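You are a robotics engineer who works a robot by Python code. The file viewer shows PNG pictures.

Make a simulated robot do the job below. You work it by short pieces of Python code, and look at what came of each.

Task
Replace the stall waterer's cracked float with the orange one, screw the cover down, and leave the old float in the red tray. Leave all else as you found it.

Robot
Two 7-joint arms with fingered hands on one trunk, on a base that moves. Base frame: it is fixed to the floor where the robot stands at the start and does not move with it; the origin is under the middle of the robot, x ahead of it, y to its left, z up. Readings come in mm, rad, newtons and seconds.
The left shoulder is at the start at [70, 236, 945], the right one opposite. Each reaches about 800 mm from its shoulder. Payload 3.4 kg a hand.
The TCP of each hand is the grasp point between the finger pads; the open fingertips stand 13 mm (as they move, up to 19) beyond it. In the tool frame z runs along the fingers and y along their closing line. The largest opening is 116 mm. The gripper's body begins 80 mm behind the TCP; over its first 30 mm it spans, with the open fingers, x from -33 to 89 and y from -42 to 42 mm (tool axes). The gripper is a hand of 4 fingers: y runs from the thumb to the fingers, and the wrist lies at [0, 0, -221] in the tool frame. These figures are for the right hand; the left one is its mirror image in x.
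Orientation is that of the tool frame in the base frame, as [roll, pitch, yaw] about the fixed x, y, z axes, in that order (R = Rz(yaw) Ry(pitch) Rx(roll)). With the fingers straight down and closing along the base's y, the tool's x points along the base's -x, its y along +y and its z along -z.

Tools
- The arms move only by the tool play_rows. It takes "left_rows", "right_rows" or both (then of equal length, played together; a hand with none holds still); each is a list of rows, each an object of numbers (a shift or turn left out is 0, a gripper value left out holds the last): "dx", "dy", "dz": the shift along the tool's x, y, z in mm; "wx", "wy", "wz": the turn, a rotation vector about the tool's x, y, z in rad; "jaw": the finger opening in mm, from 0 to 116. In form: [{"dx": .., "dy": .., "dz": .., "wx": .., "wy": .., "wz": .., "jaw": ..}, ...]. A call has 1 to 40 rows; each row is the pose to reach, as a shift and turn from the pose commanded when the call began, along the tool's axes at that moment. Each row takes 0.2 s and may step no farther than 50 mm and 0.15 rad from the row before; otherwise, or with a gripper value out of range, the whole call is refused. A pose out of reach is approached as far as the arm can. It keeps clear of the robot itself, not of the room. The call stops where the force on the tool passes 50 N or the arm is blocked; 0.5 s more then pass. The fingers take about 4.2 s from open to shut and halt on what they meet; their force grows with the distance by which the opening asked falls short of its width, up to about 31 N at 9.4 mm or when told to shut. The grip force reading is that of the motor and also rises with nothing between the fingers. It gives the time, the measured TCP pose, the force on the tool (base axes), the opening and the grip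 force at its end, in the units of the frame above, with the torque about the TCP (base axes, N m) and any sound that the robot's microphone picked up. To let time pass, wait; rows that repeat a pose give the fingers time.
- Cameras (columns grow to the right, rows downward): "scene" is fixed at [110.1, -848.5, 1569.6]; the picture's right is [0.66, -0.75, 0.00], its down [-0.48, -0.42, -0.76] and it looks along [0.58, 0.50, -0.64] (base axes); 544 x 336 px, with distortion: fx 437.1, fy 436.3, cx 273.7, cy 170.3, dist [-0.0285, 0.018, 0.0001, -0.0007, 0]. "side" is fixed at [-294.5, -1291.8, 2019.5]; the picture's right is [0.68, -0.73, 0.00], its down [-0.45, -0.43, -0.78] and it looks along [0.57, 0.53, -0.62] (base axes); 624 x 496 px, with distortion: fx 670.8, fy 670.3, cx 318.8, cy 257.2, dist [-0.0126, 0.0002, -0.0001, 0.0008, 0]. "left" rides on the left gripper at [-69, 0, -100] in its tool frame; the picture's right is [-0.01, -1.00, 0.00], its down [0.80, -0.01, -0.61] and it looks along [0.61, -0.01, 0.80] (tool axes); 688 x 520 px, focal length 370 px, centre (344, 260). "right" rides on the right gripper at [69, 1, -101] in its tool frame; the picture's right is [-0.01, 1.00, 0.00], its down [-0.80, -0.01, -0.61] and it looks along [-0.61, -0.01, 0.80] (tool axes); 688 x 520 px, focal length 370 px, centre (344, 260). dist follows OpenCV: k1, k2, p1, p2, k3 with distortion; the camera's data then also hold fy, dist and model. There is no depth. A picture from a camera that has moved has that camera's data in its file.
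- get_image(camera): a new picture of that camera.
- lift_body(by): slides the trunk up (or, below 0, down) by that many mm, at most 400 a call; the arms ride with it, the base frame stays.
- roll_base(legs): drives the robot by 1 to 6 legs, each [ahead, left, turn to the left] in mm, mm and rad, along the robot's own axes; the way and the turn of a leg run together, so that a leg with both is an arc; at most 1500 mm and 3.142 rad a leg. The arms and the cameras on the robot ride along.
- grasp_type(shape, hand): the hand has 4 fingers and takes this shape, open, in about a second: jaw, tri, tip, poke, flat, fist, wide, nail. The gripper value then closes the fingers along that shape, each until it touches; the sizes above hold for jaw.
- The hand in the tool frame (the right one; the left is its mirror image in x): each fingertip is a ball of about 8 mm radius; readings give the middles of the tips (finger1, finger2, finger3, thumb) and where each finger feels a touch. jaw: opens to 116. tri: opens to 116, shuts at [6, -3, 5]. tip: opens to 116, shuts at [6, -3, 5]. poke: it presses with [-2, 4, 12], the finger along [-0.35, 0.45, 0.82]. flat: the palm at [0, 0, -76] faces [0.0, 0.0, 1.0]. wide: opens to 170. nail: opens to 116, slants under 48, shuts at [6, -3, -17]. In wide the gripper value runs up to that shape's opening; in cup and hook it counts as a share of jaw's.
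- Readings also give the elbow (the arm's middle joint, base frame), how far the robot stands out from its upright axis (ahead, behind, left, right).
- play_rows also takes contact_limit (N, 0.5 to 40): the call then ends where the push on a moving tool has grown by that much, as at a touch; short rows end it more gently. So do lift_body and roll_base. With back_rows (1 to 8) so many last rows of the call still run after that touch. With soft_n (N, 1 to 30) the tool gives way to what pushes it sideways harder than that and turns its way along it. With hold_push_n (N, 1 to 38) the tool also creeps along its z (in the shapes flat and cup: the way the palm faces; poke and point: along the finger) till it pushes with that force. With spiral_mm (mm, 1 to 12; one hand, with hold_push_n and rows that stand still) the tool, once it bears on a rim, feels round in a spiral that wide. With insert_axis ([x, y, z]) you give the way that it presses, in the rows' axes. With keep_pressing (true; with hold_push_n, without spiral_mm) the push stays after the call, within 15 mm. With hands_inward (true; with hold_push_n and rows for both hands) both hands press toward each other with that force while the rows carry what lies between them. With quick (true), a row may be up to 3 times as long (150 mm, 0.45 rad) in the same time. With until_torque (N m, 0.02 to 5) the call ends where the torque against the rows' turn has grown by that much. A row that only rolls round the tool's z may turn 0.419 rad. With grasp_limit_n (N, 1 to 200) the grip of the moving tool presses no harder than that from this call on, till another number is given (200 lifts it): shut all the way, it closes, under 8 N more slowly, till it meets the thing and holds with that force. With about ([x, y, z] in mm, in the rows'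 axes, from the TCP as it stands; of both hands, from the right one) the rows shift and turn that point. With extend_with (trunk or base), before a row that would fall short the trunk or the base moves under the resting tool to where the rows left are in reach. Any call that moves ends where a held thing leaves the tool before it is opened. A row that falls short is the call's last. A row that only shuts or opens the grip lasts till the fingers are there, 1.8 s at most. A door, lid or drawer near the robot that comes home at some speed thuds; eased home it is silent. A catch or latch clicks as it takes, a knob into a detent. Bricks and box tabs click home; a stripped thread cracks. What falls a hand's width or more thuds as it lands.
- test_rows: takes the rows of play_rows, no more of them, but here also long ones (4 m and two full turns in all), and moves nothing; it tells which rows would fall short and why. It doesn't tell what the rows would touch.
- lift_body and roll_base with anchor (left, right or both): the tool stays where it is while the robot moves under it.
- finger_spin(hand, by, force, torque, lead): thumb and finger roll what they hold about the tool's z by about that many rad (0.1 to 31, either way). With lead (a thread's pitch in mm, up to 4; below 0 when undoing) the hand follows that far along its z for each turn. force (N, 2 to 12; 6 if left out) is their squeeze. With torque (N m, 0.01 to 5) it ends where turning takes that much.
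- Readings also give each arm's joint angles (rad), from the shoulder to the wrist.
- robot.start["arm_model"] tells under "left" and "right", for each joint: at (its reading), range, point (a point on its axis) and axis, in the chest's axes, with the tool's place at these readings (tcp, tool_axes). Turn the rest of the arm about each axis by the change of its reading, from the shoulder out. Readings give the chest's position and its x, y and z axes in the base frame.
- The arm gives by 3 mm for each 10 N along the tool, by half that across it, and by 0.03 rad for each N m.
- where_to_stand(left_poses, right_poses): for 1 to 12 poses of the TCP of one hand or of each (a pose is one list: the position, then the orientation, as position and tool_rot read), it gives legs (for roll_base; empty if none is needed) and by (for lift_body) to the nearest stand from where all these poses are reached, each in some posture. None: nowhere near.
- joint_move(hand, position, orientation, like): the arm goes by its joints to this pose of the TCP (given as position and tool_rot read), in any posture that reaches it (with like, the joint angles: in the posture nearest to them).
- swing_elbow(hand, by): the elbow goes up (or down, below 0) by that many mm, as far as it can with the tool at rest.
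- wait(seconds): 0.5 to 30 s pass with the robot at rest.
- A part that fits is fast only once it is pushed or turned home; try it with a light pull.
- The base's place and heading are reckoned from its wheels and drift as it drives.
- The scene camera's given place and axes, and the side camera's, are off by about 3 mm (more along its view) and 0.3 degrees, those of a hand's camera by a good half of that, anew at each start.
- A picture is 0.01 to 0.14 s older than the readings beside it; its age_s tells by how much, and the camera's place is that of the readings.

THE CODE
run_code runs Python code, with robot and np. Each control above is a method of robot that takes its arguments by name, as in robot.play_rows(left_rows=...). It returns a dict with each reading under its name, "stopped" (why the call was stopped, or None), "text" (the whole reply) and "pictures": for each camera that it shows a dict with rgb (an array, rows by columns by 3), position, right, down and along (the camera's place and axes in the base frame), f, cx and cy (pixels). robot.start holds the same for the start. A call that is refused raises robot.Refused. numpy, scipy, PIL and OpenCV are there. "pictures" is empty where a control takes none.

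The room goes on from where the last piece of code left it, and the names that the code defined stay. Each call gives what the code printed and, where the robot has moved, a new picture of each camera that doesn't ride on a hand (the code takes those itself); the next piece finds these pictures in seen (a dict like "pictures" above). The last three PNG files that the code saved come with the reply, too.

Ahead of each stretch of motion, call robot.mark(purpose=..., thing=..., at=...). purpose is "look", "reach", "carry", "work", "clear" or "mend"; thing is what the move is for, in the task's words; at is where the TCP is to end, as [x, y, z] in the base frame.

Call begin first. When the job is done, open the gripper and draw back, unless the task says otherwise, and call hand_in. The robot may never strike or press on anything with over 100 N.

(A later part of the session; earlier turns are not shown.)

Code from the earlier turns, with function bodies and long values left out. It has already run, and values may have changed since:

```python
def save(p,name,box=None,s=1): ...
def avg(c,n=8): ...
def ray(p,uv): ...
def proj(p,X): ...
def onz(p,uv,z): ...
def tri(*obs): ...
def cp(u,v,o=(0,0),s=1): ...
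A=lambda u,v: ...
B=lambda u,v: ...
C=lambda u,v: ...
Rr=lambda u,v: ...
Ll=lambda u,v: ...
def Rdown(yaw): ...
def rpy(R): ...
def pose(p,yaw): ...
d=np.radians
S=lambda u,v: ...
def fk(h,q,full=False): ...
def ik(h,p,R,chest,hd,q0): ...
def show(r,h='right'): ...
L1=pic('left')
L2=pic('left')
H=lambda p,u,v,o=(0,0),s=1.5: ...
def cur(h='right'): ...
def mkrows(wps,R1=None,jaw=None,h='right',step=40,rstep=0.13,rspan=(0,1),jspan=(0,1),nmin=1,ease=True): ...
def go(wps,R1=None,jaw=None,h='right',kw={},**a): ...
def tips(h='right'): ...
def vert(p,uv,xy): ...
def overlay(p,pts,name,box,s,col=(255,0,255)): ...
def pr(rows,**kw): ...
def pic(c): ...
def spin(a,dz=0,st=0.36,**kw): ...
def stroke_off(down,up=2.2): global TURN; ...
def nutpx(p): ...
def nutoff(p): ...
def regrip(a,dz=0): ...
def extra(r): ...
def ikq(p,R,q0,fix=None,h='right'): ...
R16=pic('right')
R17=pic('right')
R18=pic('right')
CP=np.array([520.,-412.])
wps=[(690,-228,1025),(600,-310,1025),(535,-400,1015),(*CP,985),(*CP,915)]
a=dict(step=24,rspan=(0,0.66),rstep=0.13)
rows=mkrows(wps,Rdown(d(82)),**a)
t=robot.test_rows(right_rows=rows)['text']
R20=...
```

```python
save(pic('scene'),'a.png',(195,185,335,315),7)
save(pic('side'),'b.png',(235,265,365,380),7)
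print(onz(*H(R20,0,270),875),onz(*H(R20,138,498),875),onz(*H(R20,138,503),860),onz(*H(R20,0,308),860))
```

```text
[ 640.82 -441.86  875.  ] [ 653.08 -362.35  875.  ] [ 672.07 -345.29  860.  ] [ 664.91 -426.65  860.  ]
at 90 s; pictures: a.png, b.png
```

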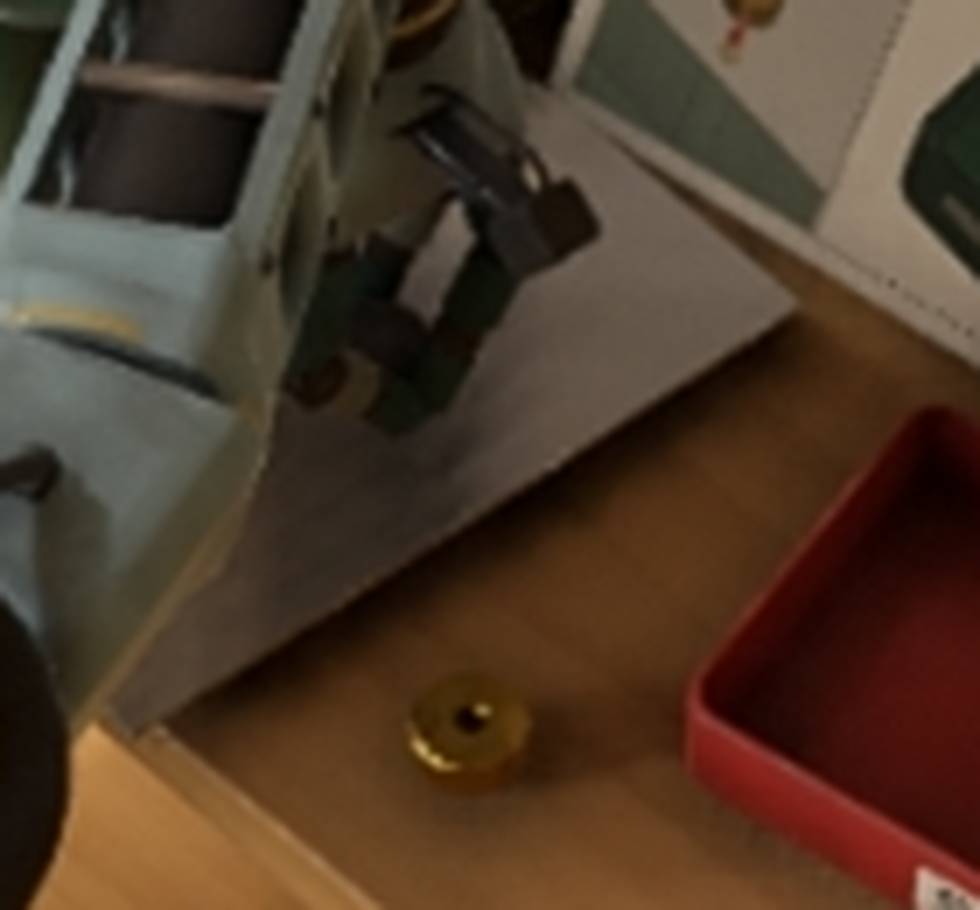

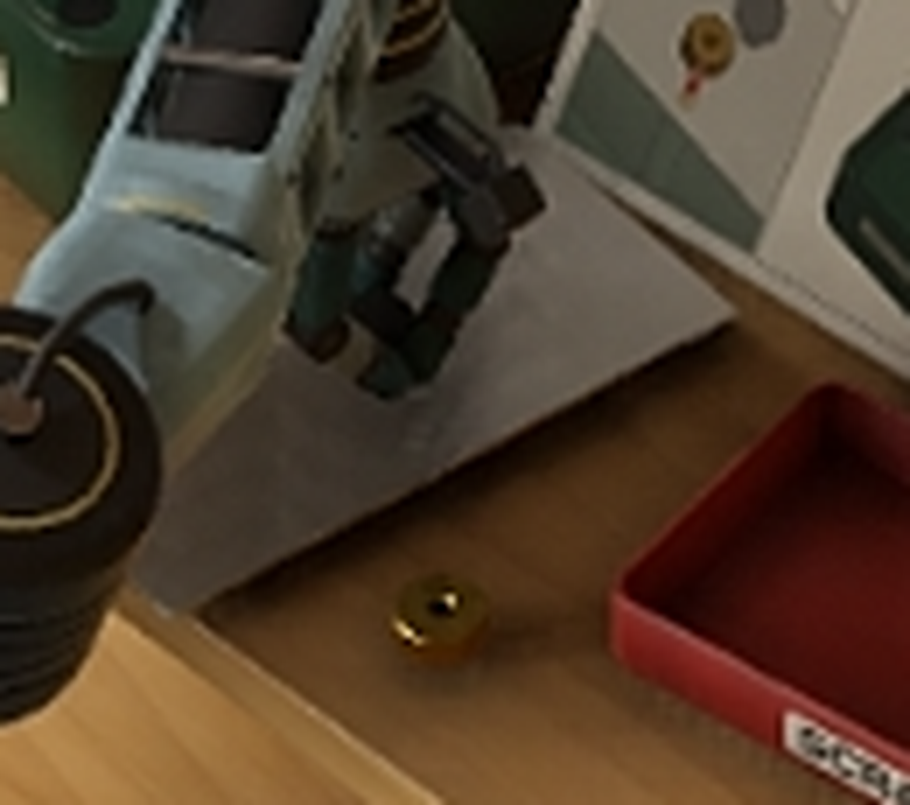

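```python
robot.mark(purpose='clear',thing="the cover",at=[*CP,925])
r=pr([dict(dz=0.8),dict(dz=0.8,jaw=32)])
COVSET=cur();R21=pic('right');save(R21,'b.png',s=1.5)
```

```text
t 91.4 stop: None | pos [520.4, -410.9, 894.2] rot [3.14, 0.001, -1.71] F [-0.6, -0.2, -0.2] T [0.0, -0.02, 0.0] open 33.1 grip 0.0
at 91 s; pictures: scene, side, b.png
```

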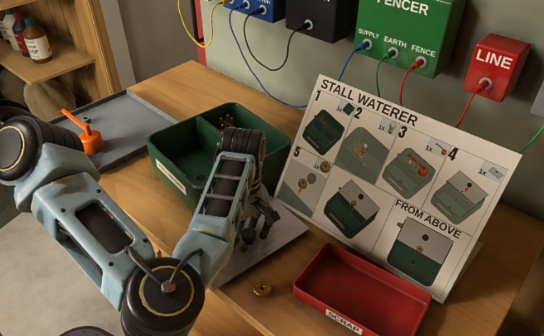

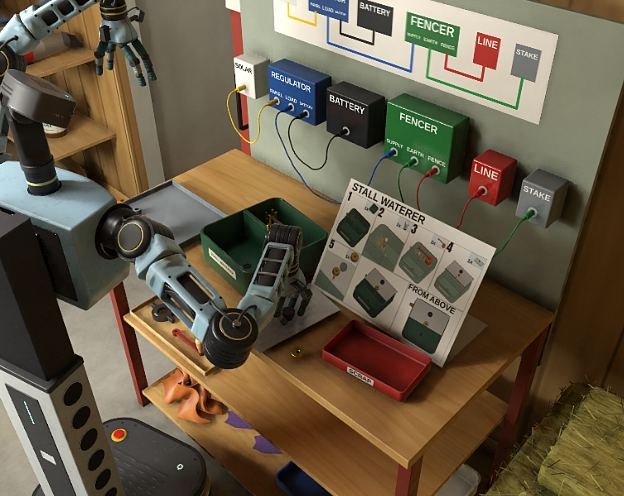

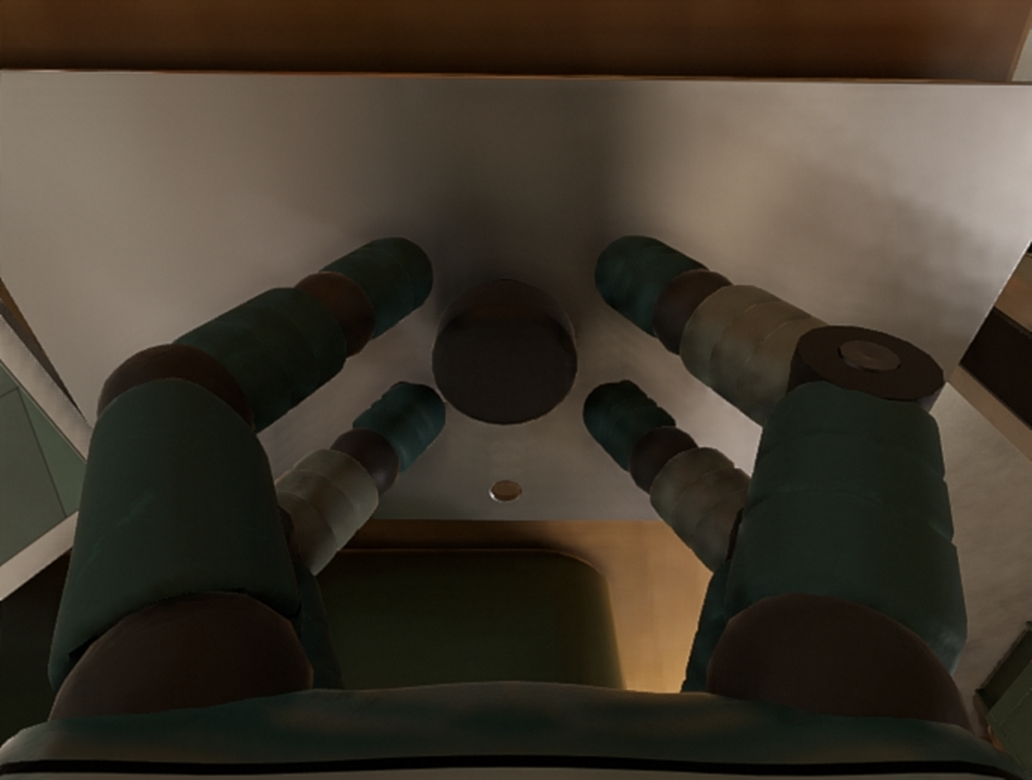

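```python
robot.mark(purpose='reach',thing="the cracked float",at=[715,-225,940])
wps=[(521,-412,925),(550,-385,990),(660,-272,1030)]
t=robot.test_rows(right_rows=mkrows(wps+[(715,-228,1000)],Rdown(d(82)),step=36))['text'];print(t)
if t.startswith('every'):
    r=go(wps,Rdown(d(82)),40,step=36);print(r['right_joint angles'],r['right_elbow'])
    R22=pic('right');save(R22,'a.png',s=1.5)
```

```text
every row is in reach
right fingertips at the last pose, as now bent (base frame): [[687.0, -244.0, 995.0], [693.0, -207.0, 995.0], [742.0, -214.0, 996.0], [736.0, -250.0, 995.0]]
t 94.0 stop: None | pos [661.0, -272.0, 1031.4] rot [3.14, -0.003, -1.709] F [0.7, -0.6, 0.0] T [-0.02, 0.03, 0.0] open 39.8 grip 0.1
[-0.812, 2.103, 0.798, 1.745, -1.236, 1.431, 0.942] [428.8, -470.7, 1287.4]
at 94 s; pictures: scene, side, a.png
```

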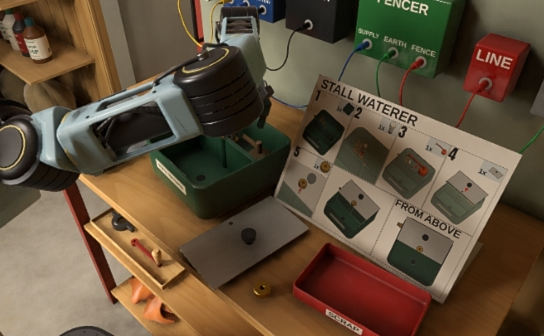

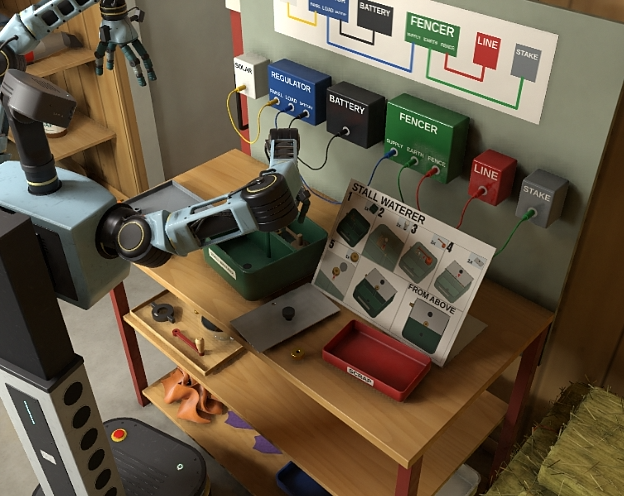

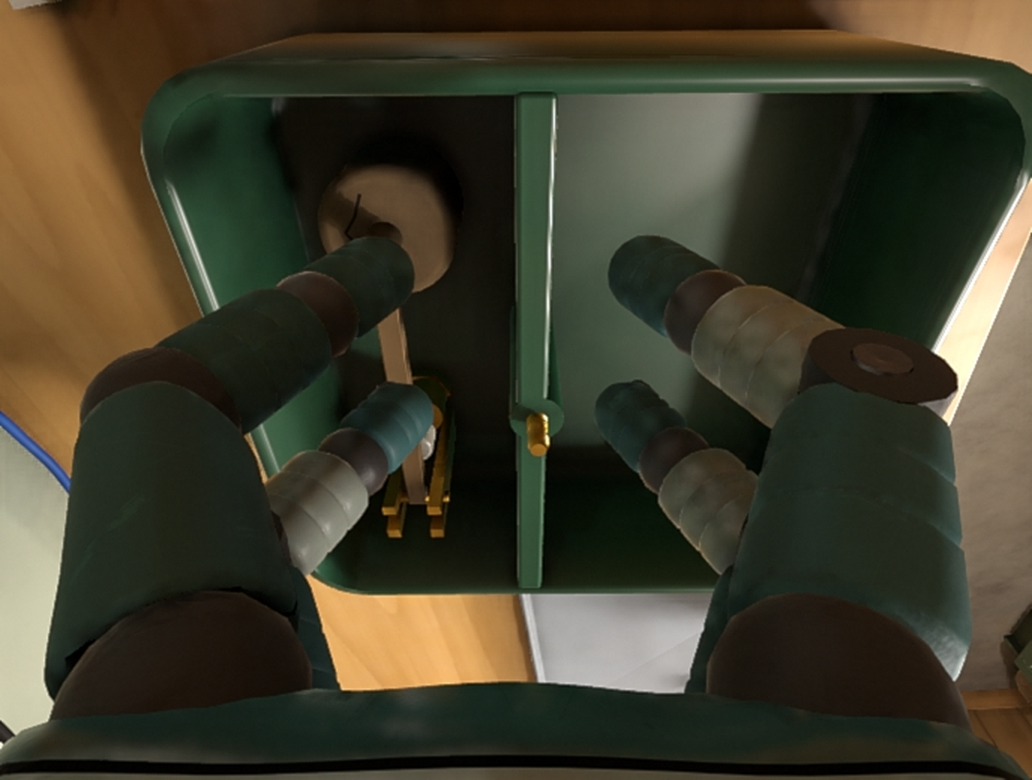

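```python
print(onz(*H(R22,392,315),932),onz(*H(R22,417,500),932),onz(*H(R22,387,228),908))
S22=seen
r=go([(695,-252,1016),(718,-238,985)],Rdown(d(82)),44,step=25);print(r['right_joint angles'],r['right_elbow'])
R23=pic('right');save(R23,'a.png',s=1.5)
def saveg(p,name,box,s,g=0.6):
    q=dict(p);q['rgb']=255*(p['rgb']/255.)**g;save(q,name,box,s)
saveg(R22,'b.png',(220,230,350,380),6)
saveg(R23,'c.png',(280,230,410,380),6)
```

```text
[ 716.75 -237.28  932.  ] [ 735.15 -127.15  932.  ] [ 715.21 -264.87  908.  ]
t 95.4 stop: None | pos [717.4, -238.1, 985.1] rot [3.14, -0.002, -1.71] F [-1.0, -0.2, -0.6] T [-0.01, -0.03, 0.0] open 43.3 grip 0.1
[-1.038, 2.34, 0.817, 1.456, -1.155, 1.283, 0.859] [474.4, -415.2, 1280.4]
at 95 s; pictures: scene, side, a.png, b.png, c.png
```

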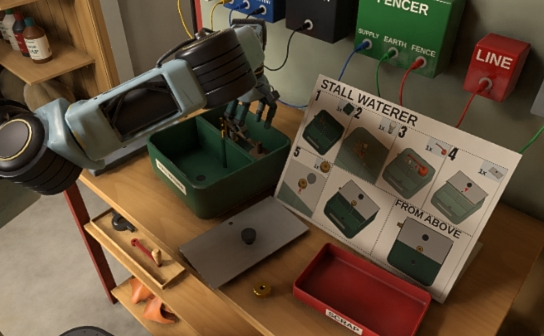

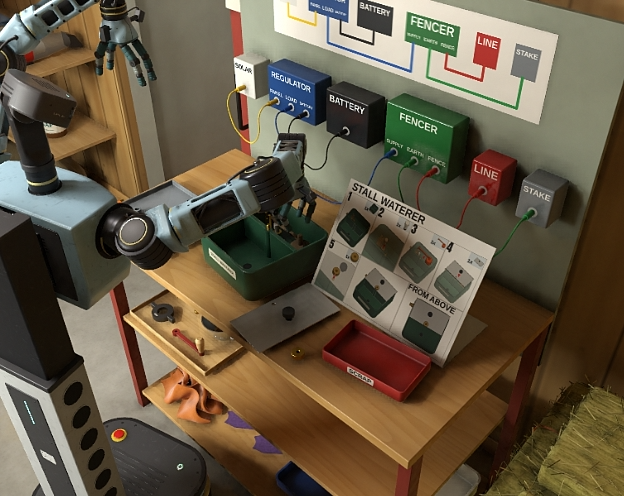

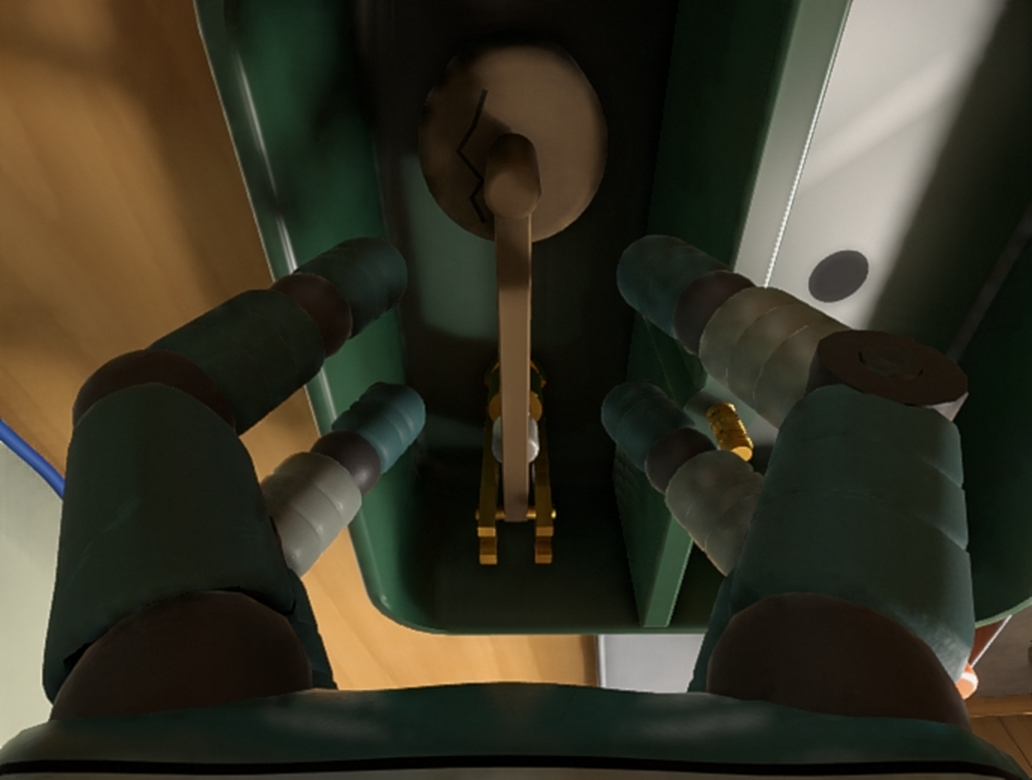

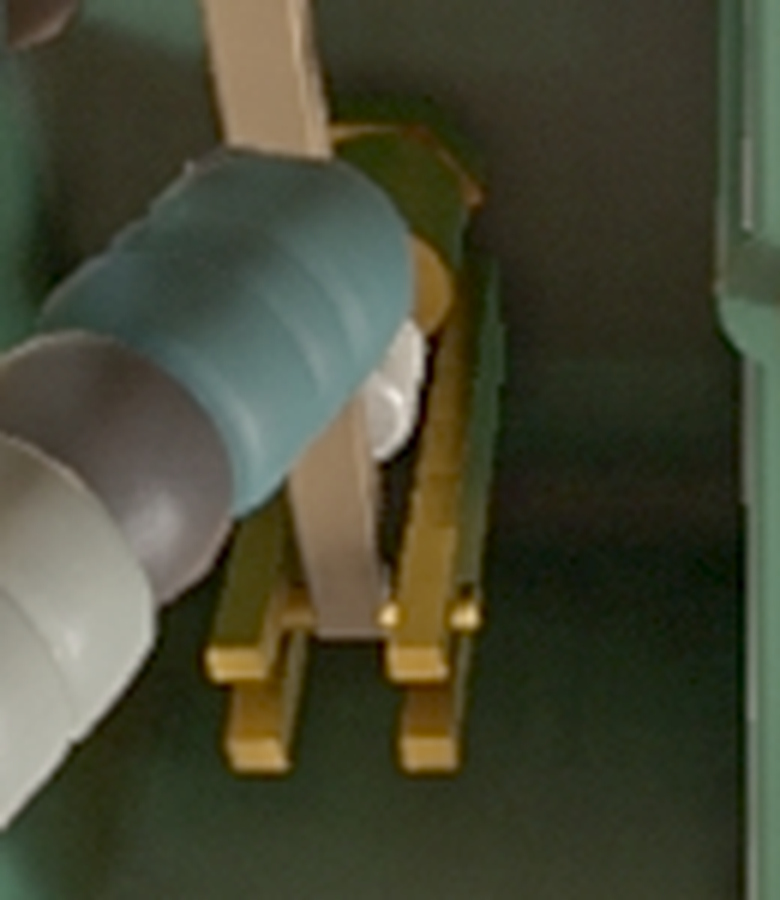

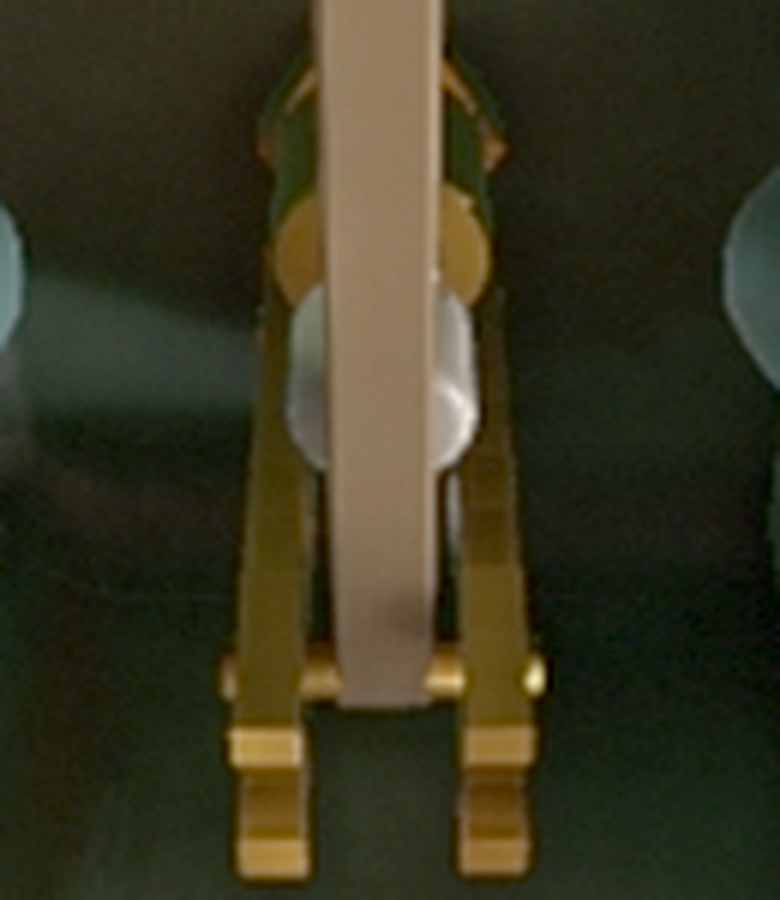

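```python
b_=lambda u,v:H(R22,u,v,(220,230),6);c_=lambda u,v:H(R23,u,v,(280,230),6)
F={}
for n,x,y in [('nearL',(238,664),(266,747)),('nearR',(417,665),(500,745)),('farL',(259,753),(274,858)),('farR',(429,753),(495,857)),('armend',(350,637),(385,706)),('pinR',(478,613),(546,676)),('plungerR',(420,405),(479,412))]:
    F[n]=tri(b_(*x),c_(*y));print(n,F[n])
print('crack0',tri(H(R22,359,194),H(R23,484,90)));print('crack1',tri(H(R22,346,233),H(R23,459,150)))
print('stud',tri(H(R22,537,450),H(R23,742,453)))
print('post top',tri(H(R23,513,194),(S22['scene'],(258.5,142.5)),(S22['side'],(299,235.5))))
saveg(R23,'a.png',(260,10,430,190),5)
save(S22['scene'],'b.png',(225,115,285,175),12)
print('new: post',tri(H(L1,838,428,(90,0),4),H(L2,478,73)),'armend',tri(H(L1,57,153,(90,0),4),H(L2,316,16)))
print({k:v for k,v in R23.items() if k!='rgb'})
```

```text
nearL (array([ 742.25, -142.62,  951.95]), [0.3, 0.3])
nearR (array([ 720.72, -139.18,  951.75]), [0.2, 0.2])
farL (array([ 744.47, -125.92,  951.98]), [0.4, 0.4])
farR (array([ 723.08, -123.1 ,  952.23]), [0.3, 0.3])
armend (array([ 732.54, -132.61,  940.2 ]), [0.3, 0.3])
pinR (array([ 716.38, -131.19,  937.14]), [0.4, 0.4])
plungerR (array([ 719.77, -155.38,  923.28]), [0.5, 0.5])
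crack0 (array([ 719.32, -281.97,  916.58]), [0.4, 0.4])
crack1 (array([ 729.04, -268.18,  917.56]), [0.4, 0.4])
stud (array([ 663.35, -198.52,  980.2 ]), [0.0, 0.0])
post top (array([ 716.42, -267.74,  950.04]), [4.8, 1.0, 3.8])
new: post (array([484.14, 123.69, 962.98]), [0.5, 0.5]) armend (array([483.12, 259.12, 932.21]), [0.1, 0.1])
{'position': array([ 706.6, -306.5, 1085.1]), 'right': array([-0.99,  0.15, -0.  ]), 'down': array([0.12, 0.79, 0.61]), 'along': array([ 0.09,  0.6 , -0.8 ]), 'f': 370.3, 'cx': 344.0, 'cy': 260.0, 'age_s': 0.038, 'rd': {'stopped': None, 'taken': ''}}
at 95 s; pictures: a.png, b.png
```

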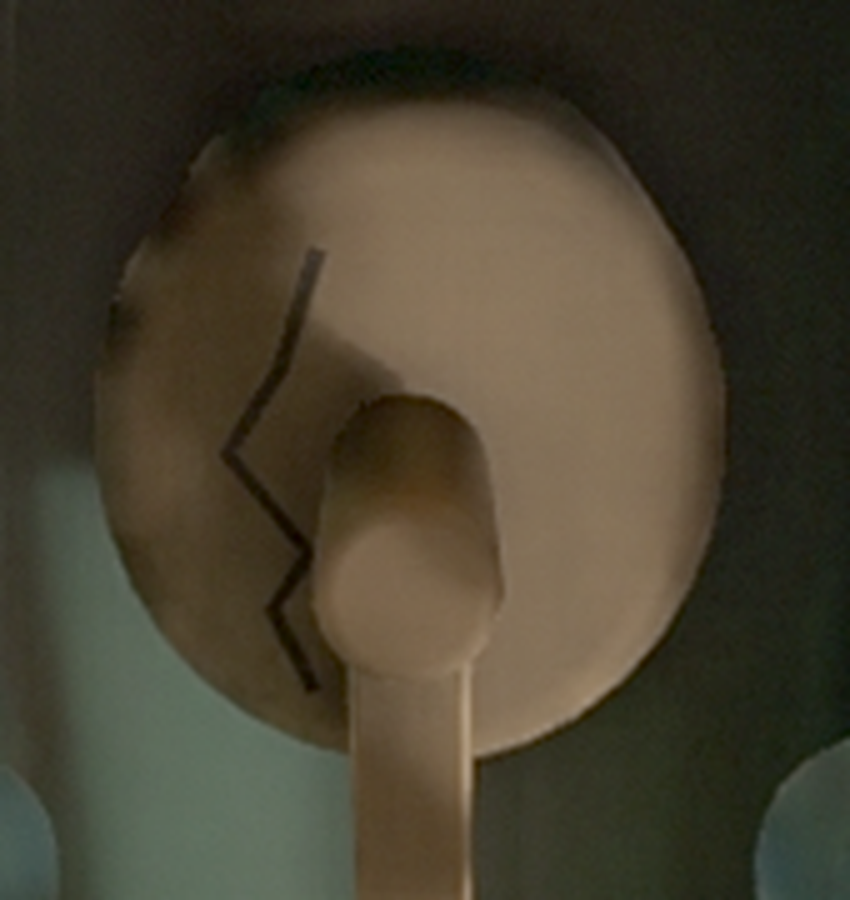

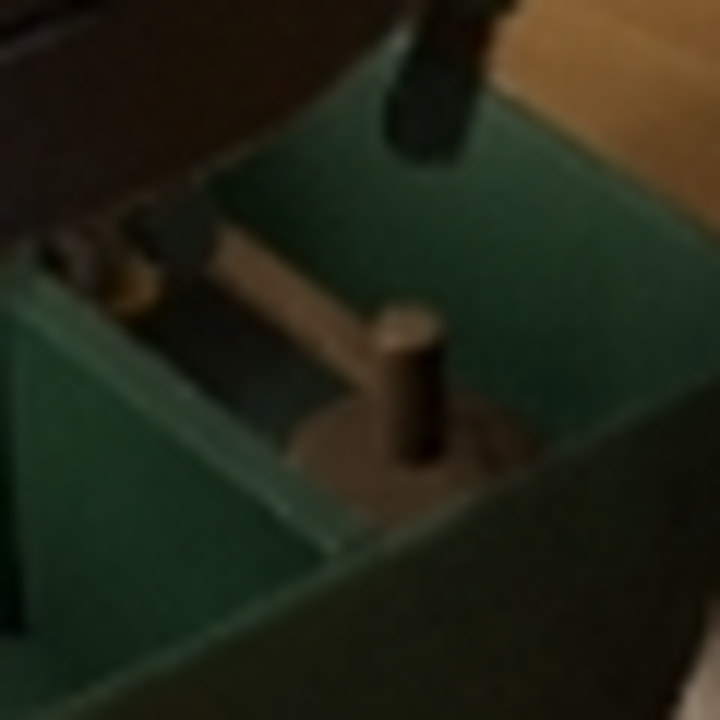

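```python
saveg(R22,'a.png',(235,185,295,265),12)
def plane(p,a,b):
    o,v=ray(p,a);_,w=ray(p,b);n=np.cross(v,w);return o,n/np.linalg.norm(n)
def onpl(p,uv,pl):
    o,v=ray(p,uv);return o+v*((pl[0]-o)@pl[1])/(v@pl[1])
g=R23['rgb'].astype(float)[...,0]
for v in (175,200,230,320,335): print(v,np.round(g[v-2:v+3,328:358].mean(0)).astype(int))
g=R22['rgb'].astype(float)[...,0]
for v in (222,235,250): print(v,np.round(g[v,248:280]).astype(int))
for v in (315,325): print(v,np.round(g[v,264:290]).astype(int))
```

```text
175 [42 43 43 40 41 42 41 40 41 40 40 41 42 42 42 42 41 42 42 43 44 45 46 48 59 64 36 25 24 23]
200 [ 41  41  43  44  67  99 100  98  98  97  97  96  96  96  95  95  95  95  95  95  95  95  95 108 131  96  40  23  23  22]
230 [ 18  19  19  24  48  75 108 108 107 106 106 105 104 104 104 104 103 103 103 103 102 101 102 120 137  81  27  16  16  16]
320 [ 34  36  42  43  23   9  17  49  80  86  86  86  86  87  87  88  88  87  87  88  88  87  94 114  67  17  14  39  40  39]
335 [42 41 29 16  9  9  9 21 54 67 66 64 64 63 62 61 60 58 56 54 54 51 51 46 20 10  9 10 28 50]
222 [ 41  42  44  54  84 116 120 116 116 115 115 114 113 111 112 111 109 109 116 123 120 113  53  23  24  24  23  24  23  23  24  23]
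235 [ 34  35  33  32  36  44  70 104 119 119 117 116 115 114 114 114 113 114 114 114 129 156  95  62  33  22  21  21  21  21  21  22]
250 [ 20  20  21  20  20  21  19  19  26  69 112 118 113 114 113 112 111 111 111 111 111 111 112 130 119 116  62  28  29  28  25  26]
315 [ 22  25  24  21  36  78 100  99  99  98  96  96  94  95  95  93  92  99  52  20  10   8  10  14  44  79]
325 [28 31 26 22 18 17 28 56 69 67 65 67 68 68 67 63 59 56 57 39 40 19 39 80 83 82]
at 95 s; pictures: a.png
```

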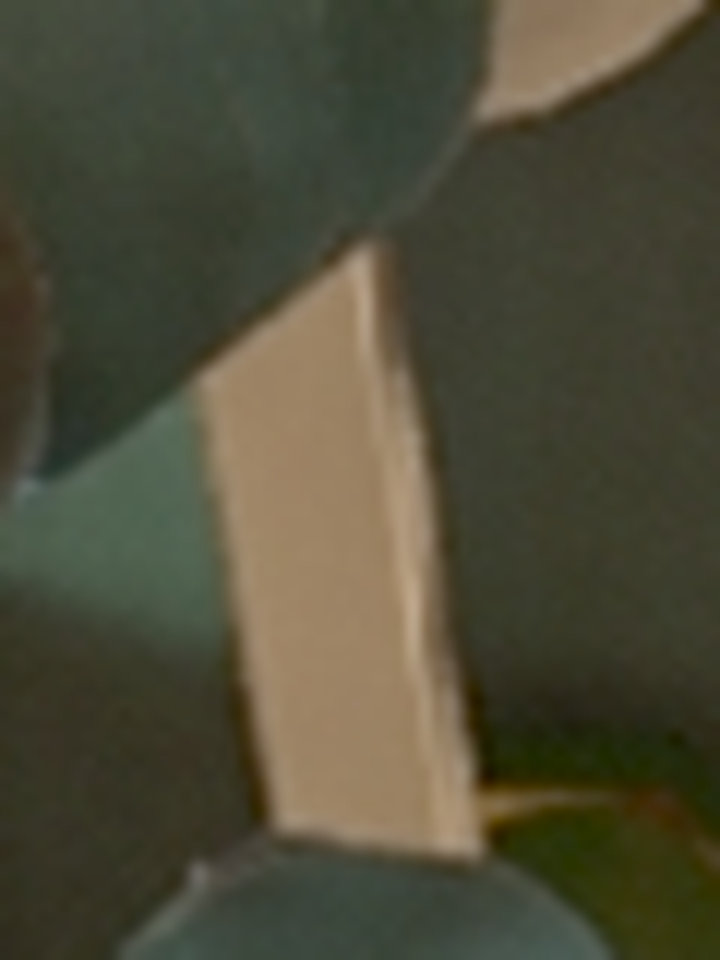

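```python
plL=plane(R23,(332.0,200),(335.0,320));plR=plane(R23,(353.2,200),(352.1,320))
for uv in [(251.9,222),(254.1,235),(256.9,250),(268.6,315)]: print('L',onpl(R22,uv,plL))
for uv in [(266.9,222),(269.2,235),(271.3,250),(281.3,315)]: print('Rtop',onpl(R22,uv,plR))
for uv in [(270.2,222),(271.9,235),(274.3,250)]: print('Rbot',onpl(R22,uv,plR))
print('post base',onz(*H(R23,410,475,(260,10),5),917),'body',onz(*H(R23,97,420,(260,10),5),915),onz(*H(R23,725,420,(260,10),5),915),onz(*H(R23,410,765,(260,10),5),916))
print('post top',vert(*H(R23,408,590,(260,10),5),(713,-267)))
```

```text
L [ 723.04 -232.58  937.14]
L [ 724.36 -223.41  937.49]
L [ 726.06 -211.81  937.25]
L [ 734.62 -153.13  937.26]
Rtop [ 713.61 -231.79  938.18]
Rtop [ 714.98 -222.03  937.57]
Rtop [ 716.55 -211.01  938.14]
Rtop [ 724.78 -153.01  938.6 ]
Rbot [ 714.09 -227.11  930.43]
Rbot [ 715.42 -217.79  931.06]
Rbot [ 717.12 -205.73  930.7 ]
post base [ 714.06 -263.48  917.  ] body [ 740.11 -271.38  915.  ] [ 686.66 -263.44  915.  ] [ 718.09 -237.09  916.  ]
post top [ 713.42 -267.07  959.37]
at 95 s; pictures: none, as the robot has not moved
```

```python
FG=np.array([719.0,-228.4,938.0])
r=go([(718.8,-229.5,962),FG],Rdown(d(81.8)),22,step=11,jspan=(0,0.2),kw={})
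R24=pic('right');save(R24,'a.png',s=1.5)
```

```text
t 97.0 stop: None | pos [718.9, -230.1, 937.0] rot [-3.139, 0.006, -1.719] F [-0.4, -0.5, 0.1] T [0.01, 0.0, 0.0] open 22.4 grip 0.0
at 97 s; pictures: scene, side, a.png
```

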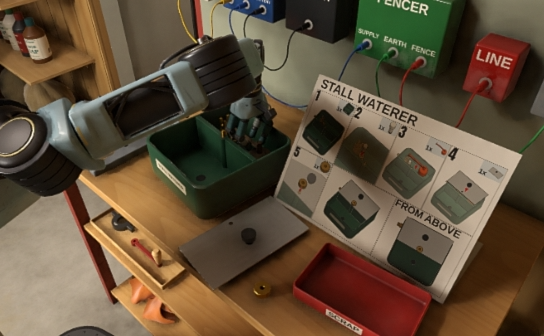

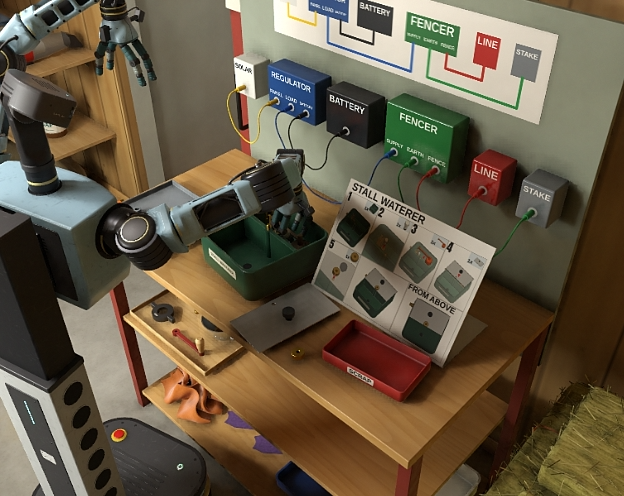

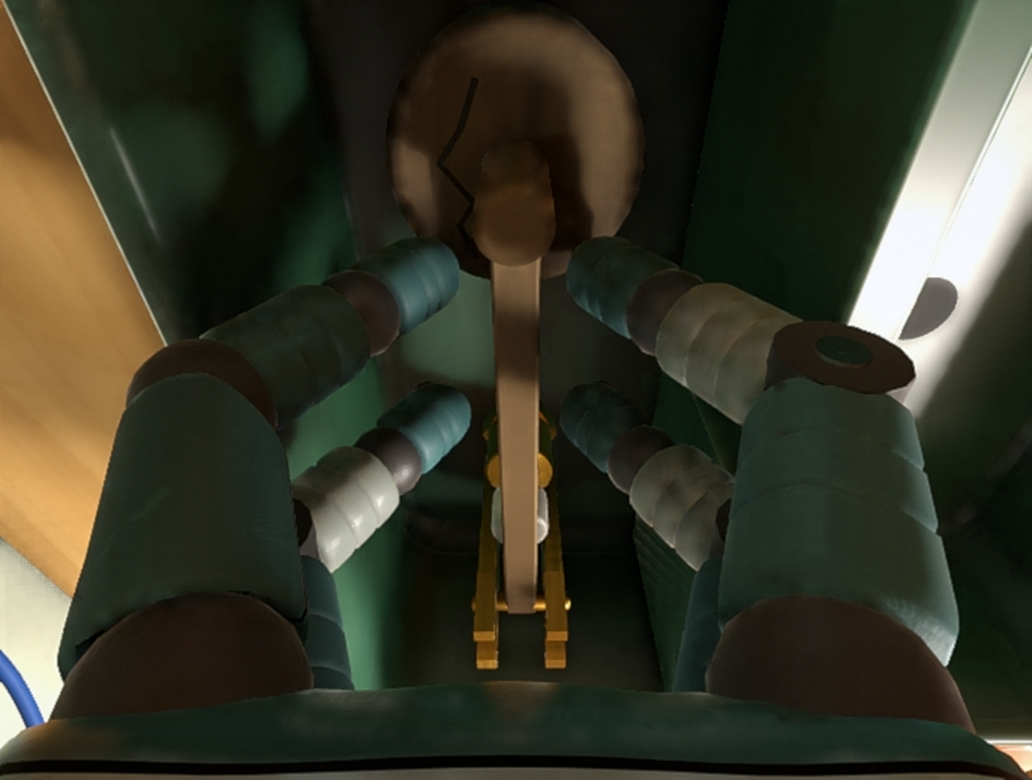

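```python
def edges(p,v,u0=315,u1=375,ch=0):
    g=p['rgb'].astype(float)[v-2:v+3,u0:u1,ch].mean(0);dg=np.diff(g)
    def sub(i): 
        a,b,c=np.abs(dg[i-1:i+2]);return u0+i+.5+.5*(a-c)/(a-2*b+c)
    return sub(np.argmax(dg)),sub(np.argmin(dg))
for p,vs in((R23,(200,215,230)),(R24,(195,205,240,260))):
    for v in vs:
        a,b=edges(p,v);print(v,round(a,1),round(b,1),[round(float(np.linalg.norm(onz(p,(a,v),z)-onz(p,(b,v),z))),2) for z in (932,935,938)])
print(R24['position'])
print('armend',tri(b_(350,637),c_(385,706),H(R24,521,613)),'nearL',tri(b_(238,664),c_(266,747),H(R24,485,636)),'crack',tri(H(R22,346,233),H(R23,459,150),H(R24,440,165)))
print('post',tri(H(R23,408,590,(260,10),5),H(R24,514,222)))
# camera in the tool frame
TC=dict(position=np.array([69,1,-101.]),right=np.array([-.008,1,-.002]),down=np.array([-.7958,-.008,-.6055]),along=np.array([-.6056,-.003,.7958]),f=370.3,cx=344,cy=260)
```

```text
200 332.2 353.4 [9.78, 9.59, 9.4]
215 332.6 353.0 [9.71, 9.52, 9.33]
230 333.2 353.0 [9.7, 9.51, 9.32]
195 329.2 358.8 [9.44, 9.17, 8.9]
205 329.5 359.1 [9.6, 9.33, 9.05]
240 356.5 358.6 [0.74, 0.72, 0.7]
260 330.8 358.8 [10.11, 9.83, 9.54]
[ 708.1 -297.3 1037.9]
armend (array([ 733.02, -131.63,  939.36]), [0.4, 0.4, 0.4]) nearL (array([ 742.22, -143.09,  952.43]), [0.5, 0.2, 0.3]) crack (array([ 729.5 , -267.32,  916.33]), [0.8, 0.5, 1.0])
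post (array([ 714.16, -263.32,  947.34]), [0.1, 0.1])
at 97 s; pictures: none, as the robot has not moved
```

```python
r=pr([dict(dy=0.5,jaw=18),dict(dy=0.5,jaw=0)],grasp_limit_n=12)
print(r['right_fingertips'])
FGRIP=cur();R25=pic('right');save(R25,'a.png',s=1.5)
robot.mark(purpose='carry',thing="the cracked float",at=[562,-690,935])
r=pr([dict(dz=-z) for z in (3,8,13,18,24)],contact_limit=5)
R26=pic('right');save(R26,'b.png',s=1.5);saveg(R26,'c.png',(290,270,410,450),5)
```

```text
t 98.7 stop: None | pos [717.6, -229.5, 936.6] rot [-3.139, 0.007, -1.719] F [0.4, 0.1, -0.9] T [0.0, 0.01, 0.02] open 6.5 grip 12.2
   extra {'right_touch': [[19.1, 5.9, 3.8], [-19.8, 5.3, 4.2], [-19.0, -5.6, 4.0], [18.1, -3.9, 4.2]]}
[[19.1, 10.7, 3.4], [-18.5, 10.8, 3.8], [-18.7, -10.3, 3.7], [19.4, -9.7, 4.1]]
t 100.2 stop: None | pos [717.1, -230.1, 961.1] rot [-3.139, 0.007, -1.719] F [0.0, 0.5, -1.2] T [-0.02, 0.0, -0.02] open 6.5 grip 10.9
   extra {'right_touch': [[19.2, 5.6, 3.9], [-19.1, 4.9, 4.0], [-18.1, -5.7, 3.8], [19.0, -4.4, 3.3]]}
at 100 s; pictures: scene, side, a.png, b.png, c.png
```

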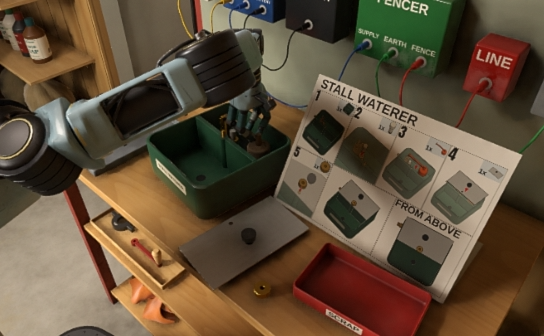

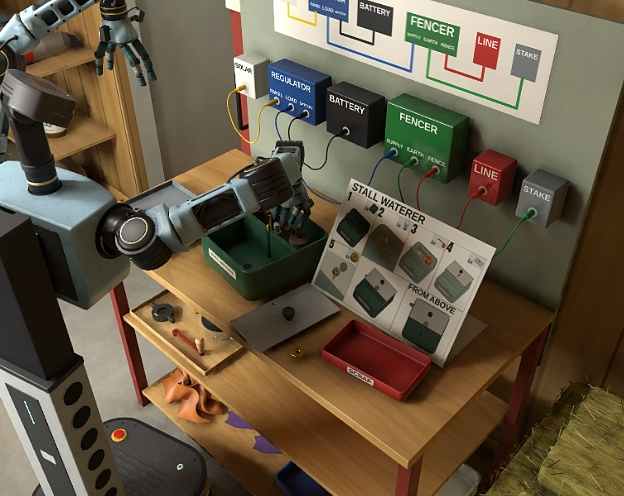

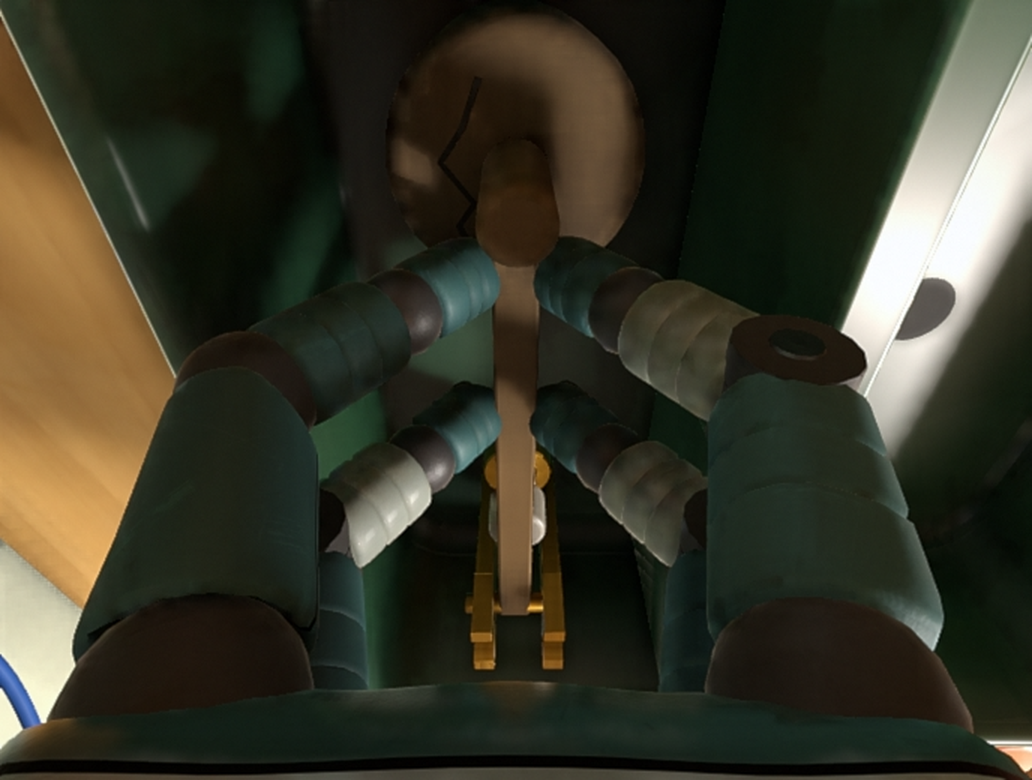

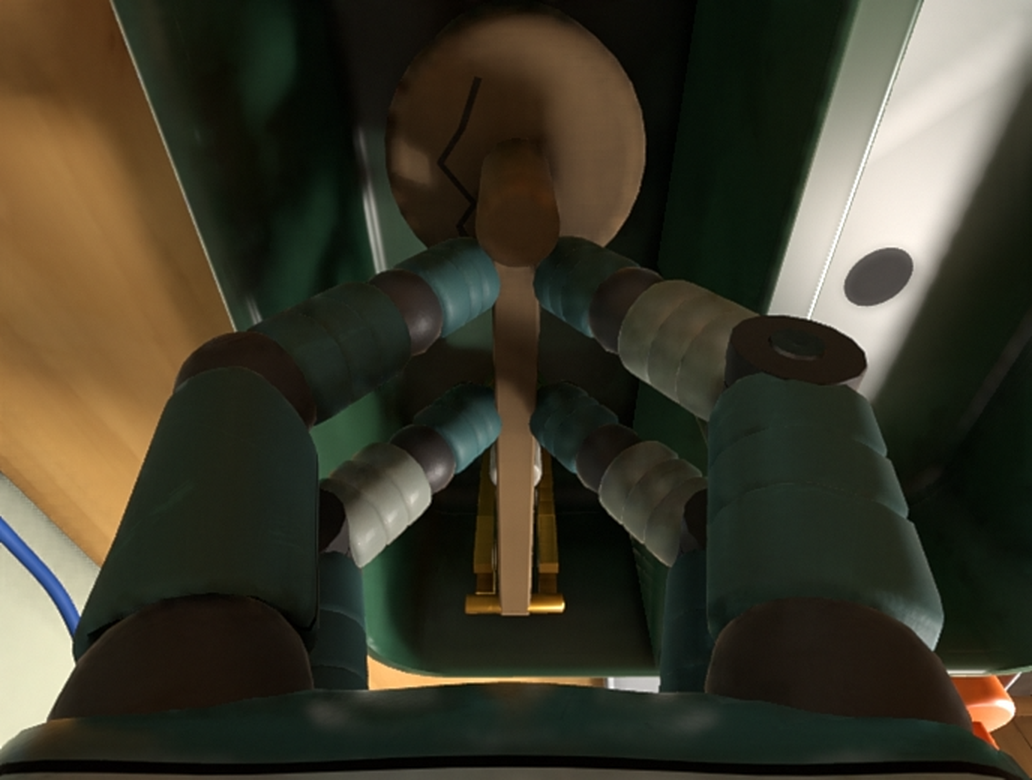

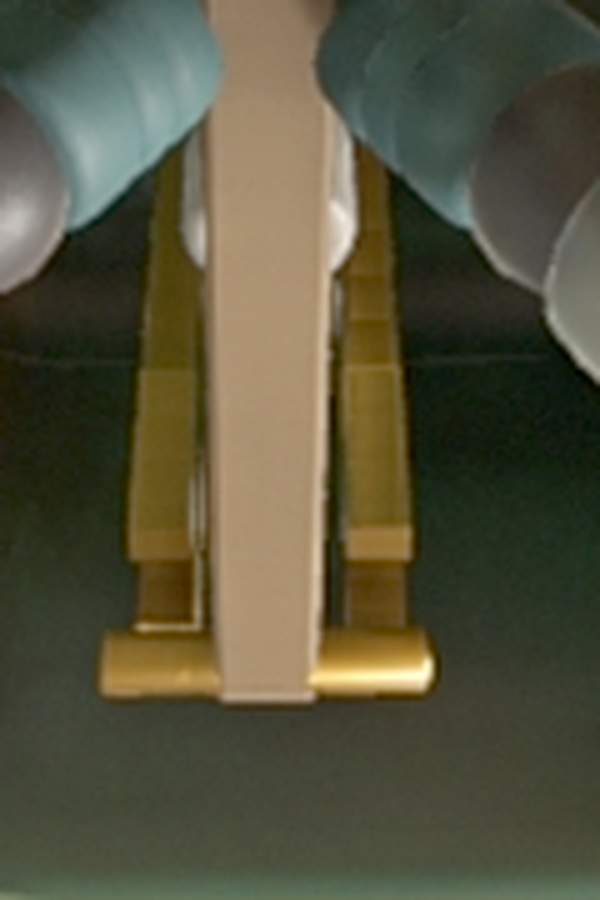

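```python
RT=np.array([565.,-681.])
wps=[(717,-230,1010),(712,-233,1045),(680,-265,1062),(600,-400,1055),(566,-630,1015),(*RT,975)]
a=dict(step=38,rspan=(0.2,0.9))
t=robot.test_rows(right_rows=mkrows(wps+[(*RT,930)],Rdown(d(96.4)),**a))['text'];print(t)
if t.startswith('every'):
    r=go(wps,Rdown(d(96.4)),**a);print(r['right_joint angles'],r['right_elbow'])
    R27=pic('right');save(R27,'a.png',s=1.5)
    saveg(pic('scene'),'b.png',(185,90,295,170),9,0.7)
```

```text
every row is in reach
right fingertips at the last pose, as now bent (base frame): [[559.0, -701.0, 928.0], [555.0, -663.0, 928.0], [575.0, -661.0, 928.0], [580.0, -698.0, 928.0]]
t 104.9 stop: None | pos [567.7, -679.2, 978.6] rot [-3.139, -0.007, -1.454] F [0.3, 0.1, -0.9] T [0.02, -0.02, -0.03] open 6.4 grip 12.3
   extra {'right_touch': [[19.4, 4.6, 4.6], [-18.6, 4.8, 3.7], [-18.6, -5.8, 4.5], [19.4, -4.8, 3.7]]}
[-0.719, 1.281, 1.059, 1.232, -1.894, 1.782, -0.457] [291.6, -549.0, 1143.8]
at 105 s; pictures: scene, side, a.png, b.png
```

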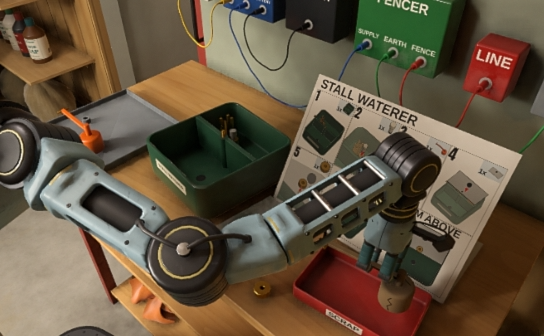

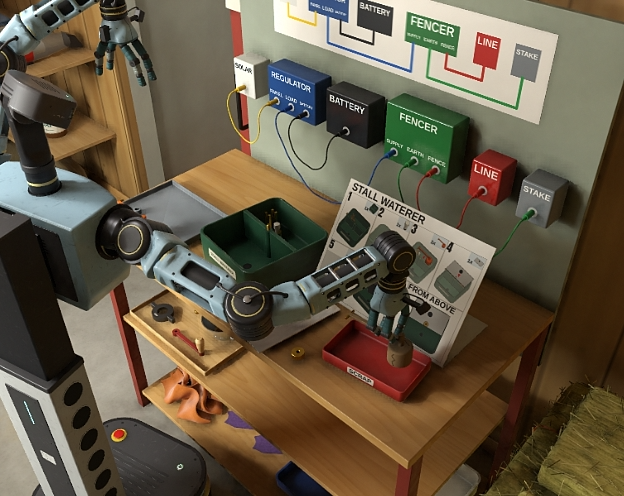

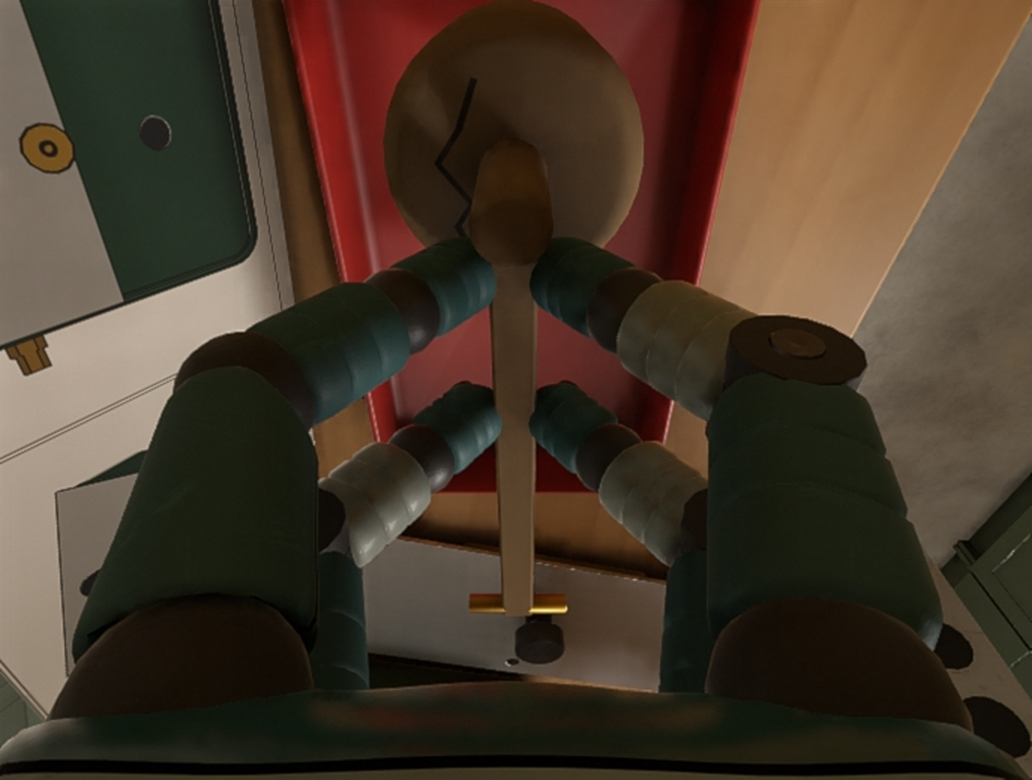

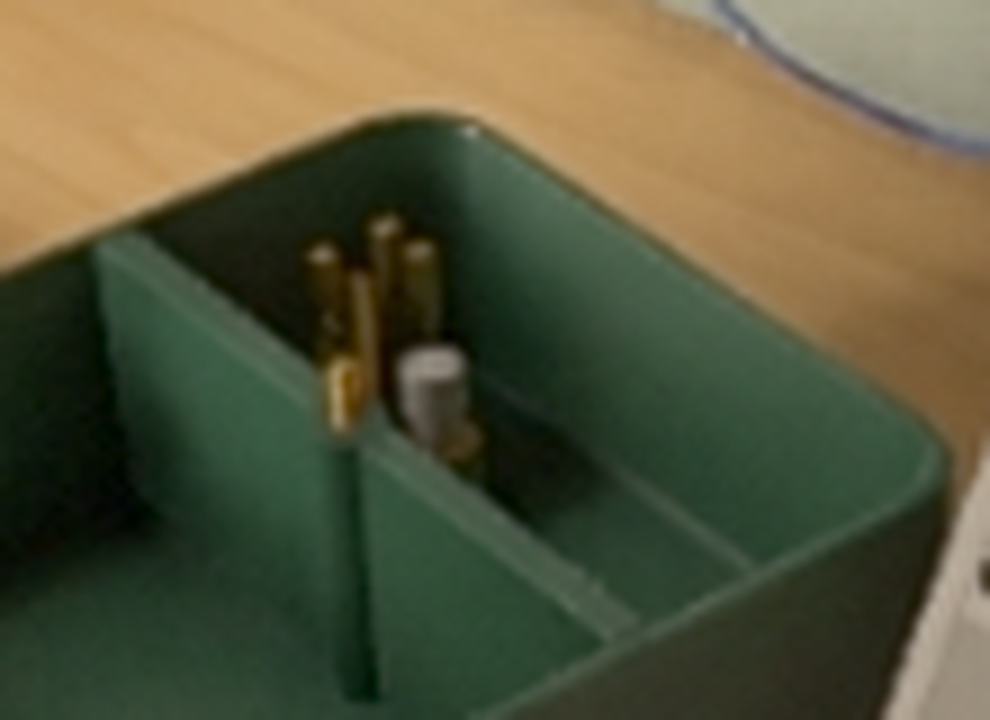

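```python
print(onz(*H(R27,516,492),895),onz(*H(R27,284,0),895),onz(*H(R27,759,0),895))
r=go([(566,-682,948)],Rdown(d(96.4)),step=14)
r=go([(566,-682,922)],Rdown(d(96.4)),step=4.5,ease=False,kw=dict(contact_limit=3))
if r['stopped']:
    robot.mark(purpose='clear',thing="the cracked float",at=[566,-682,985])
    r=pr([dict(jaw=34)])
R28=pic('right');save(R28,'a.png',s=1.5);print(r['right_joint angles'])
```

```text
[ 553.03 -548.42  895.  ] [ 636.24 -734.04  895.  ] [ 508.45 -747.86  895.  ]
t 106.2 stop: None | pos [565.9, -683.6, 943.8] rot [-3.141, 0.001, -1.462] F [0.4, -0.3, -0.8] T [0.09, 0.04, 0.01] open 6.4 grip 11.5
   extra {'right_touch': [[19.1, 5.5, 4.9], [-19.2, 4.7, 4.1], [-19.2, -5.3, 3.9], [18.8, -4.2, 4.2]]}
t 107.9 stop: stopped in row 5 (right hand): the force on the tool changed by as much as was asked; the commanded pose now lies on the row's line, as far along as the tool got | pos [565.7, -682.1, 929.6] rot [3.141, 0.001, -1.461] F [0.4, 0.2, 0.7] T [0.0, 0.03, -0.02] open 6.4 grip 11.8
   extra {'right_touch': [[18.6, 4.8, 3.6], [-18.8, 5.5, 3.8], [-19.3, -5.2, 4.4], [19.1, -4.2, 4.1]]}
t 109.1 stop: None | pos [565.4, -681.7, 929.8] rot [3.141, 0.001, -1.461] F [0.1, -0.1, 0.0] T [0.0, -0.01, -0.03] open 34.6 grip 0.2
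   extra {'left_mean force': [0.15, 0.08, 0.02], 'right_mean force': [-0.11, -0.08, 0.14]}
[-0.717, 1.255, 0.929, 1.203, -1.859, 1.653, -0.459]
at 109 s; pictures: scene, side, a.png
```

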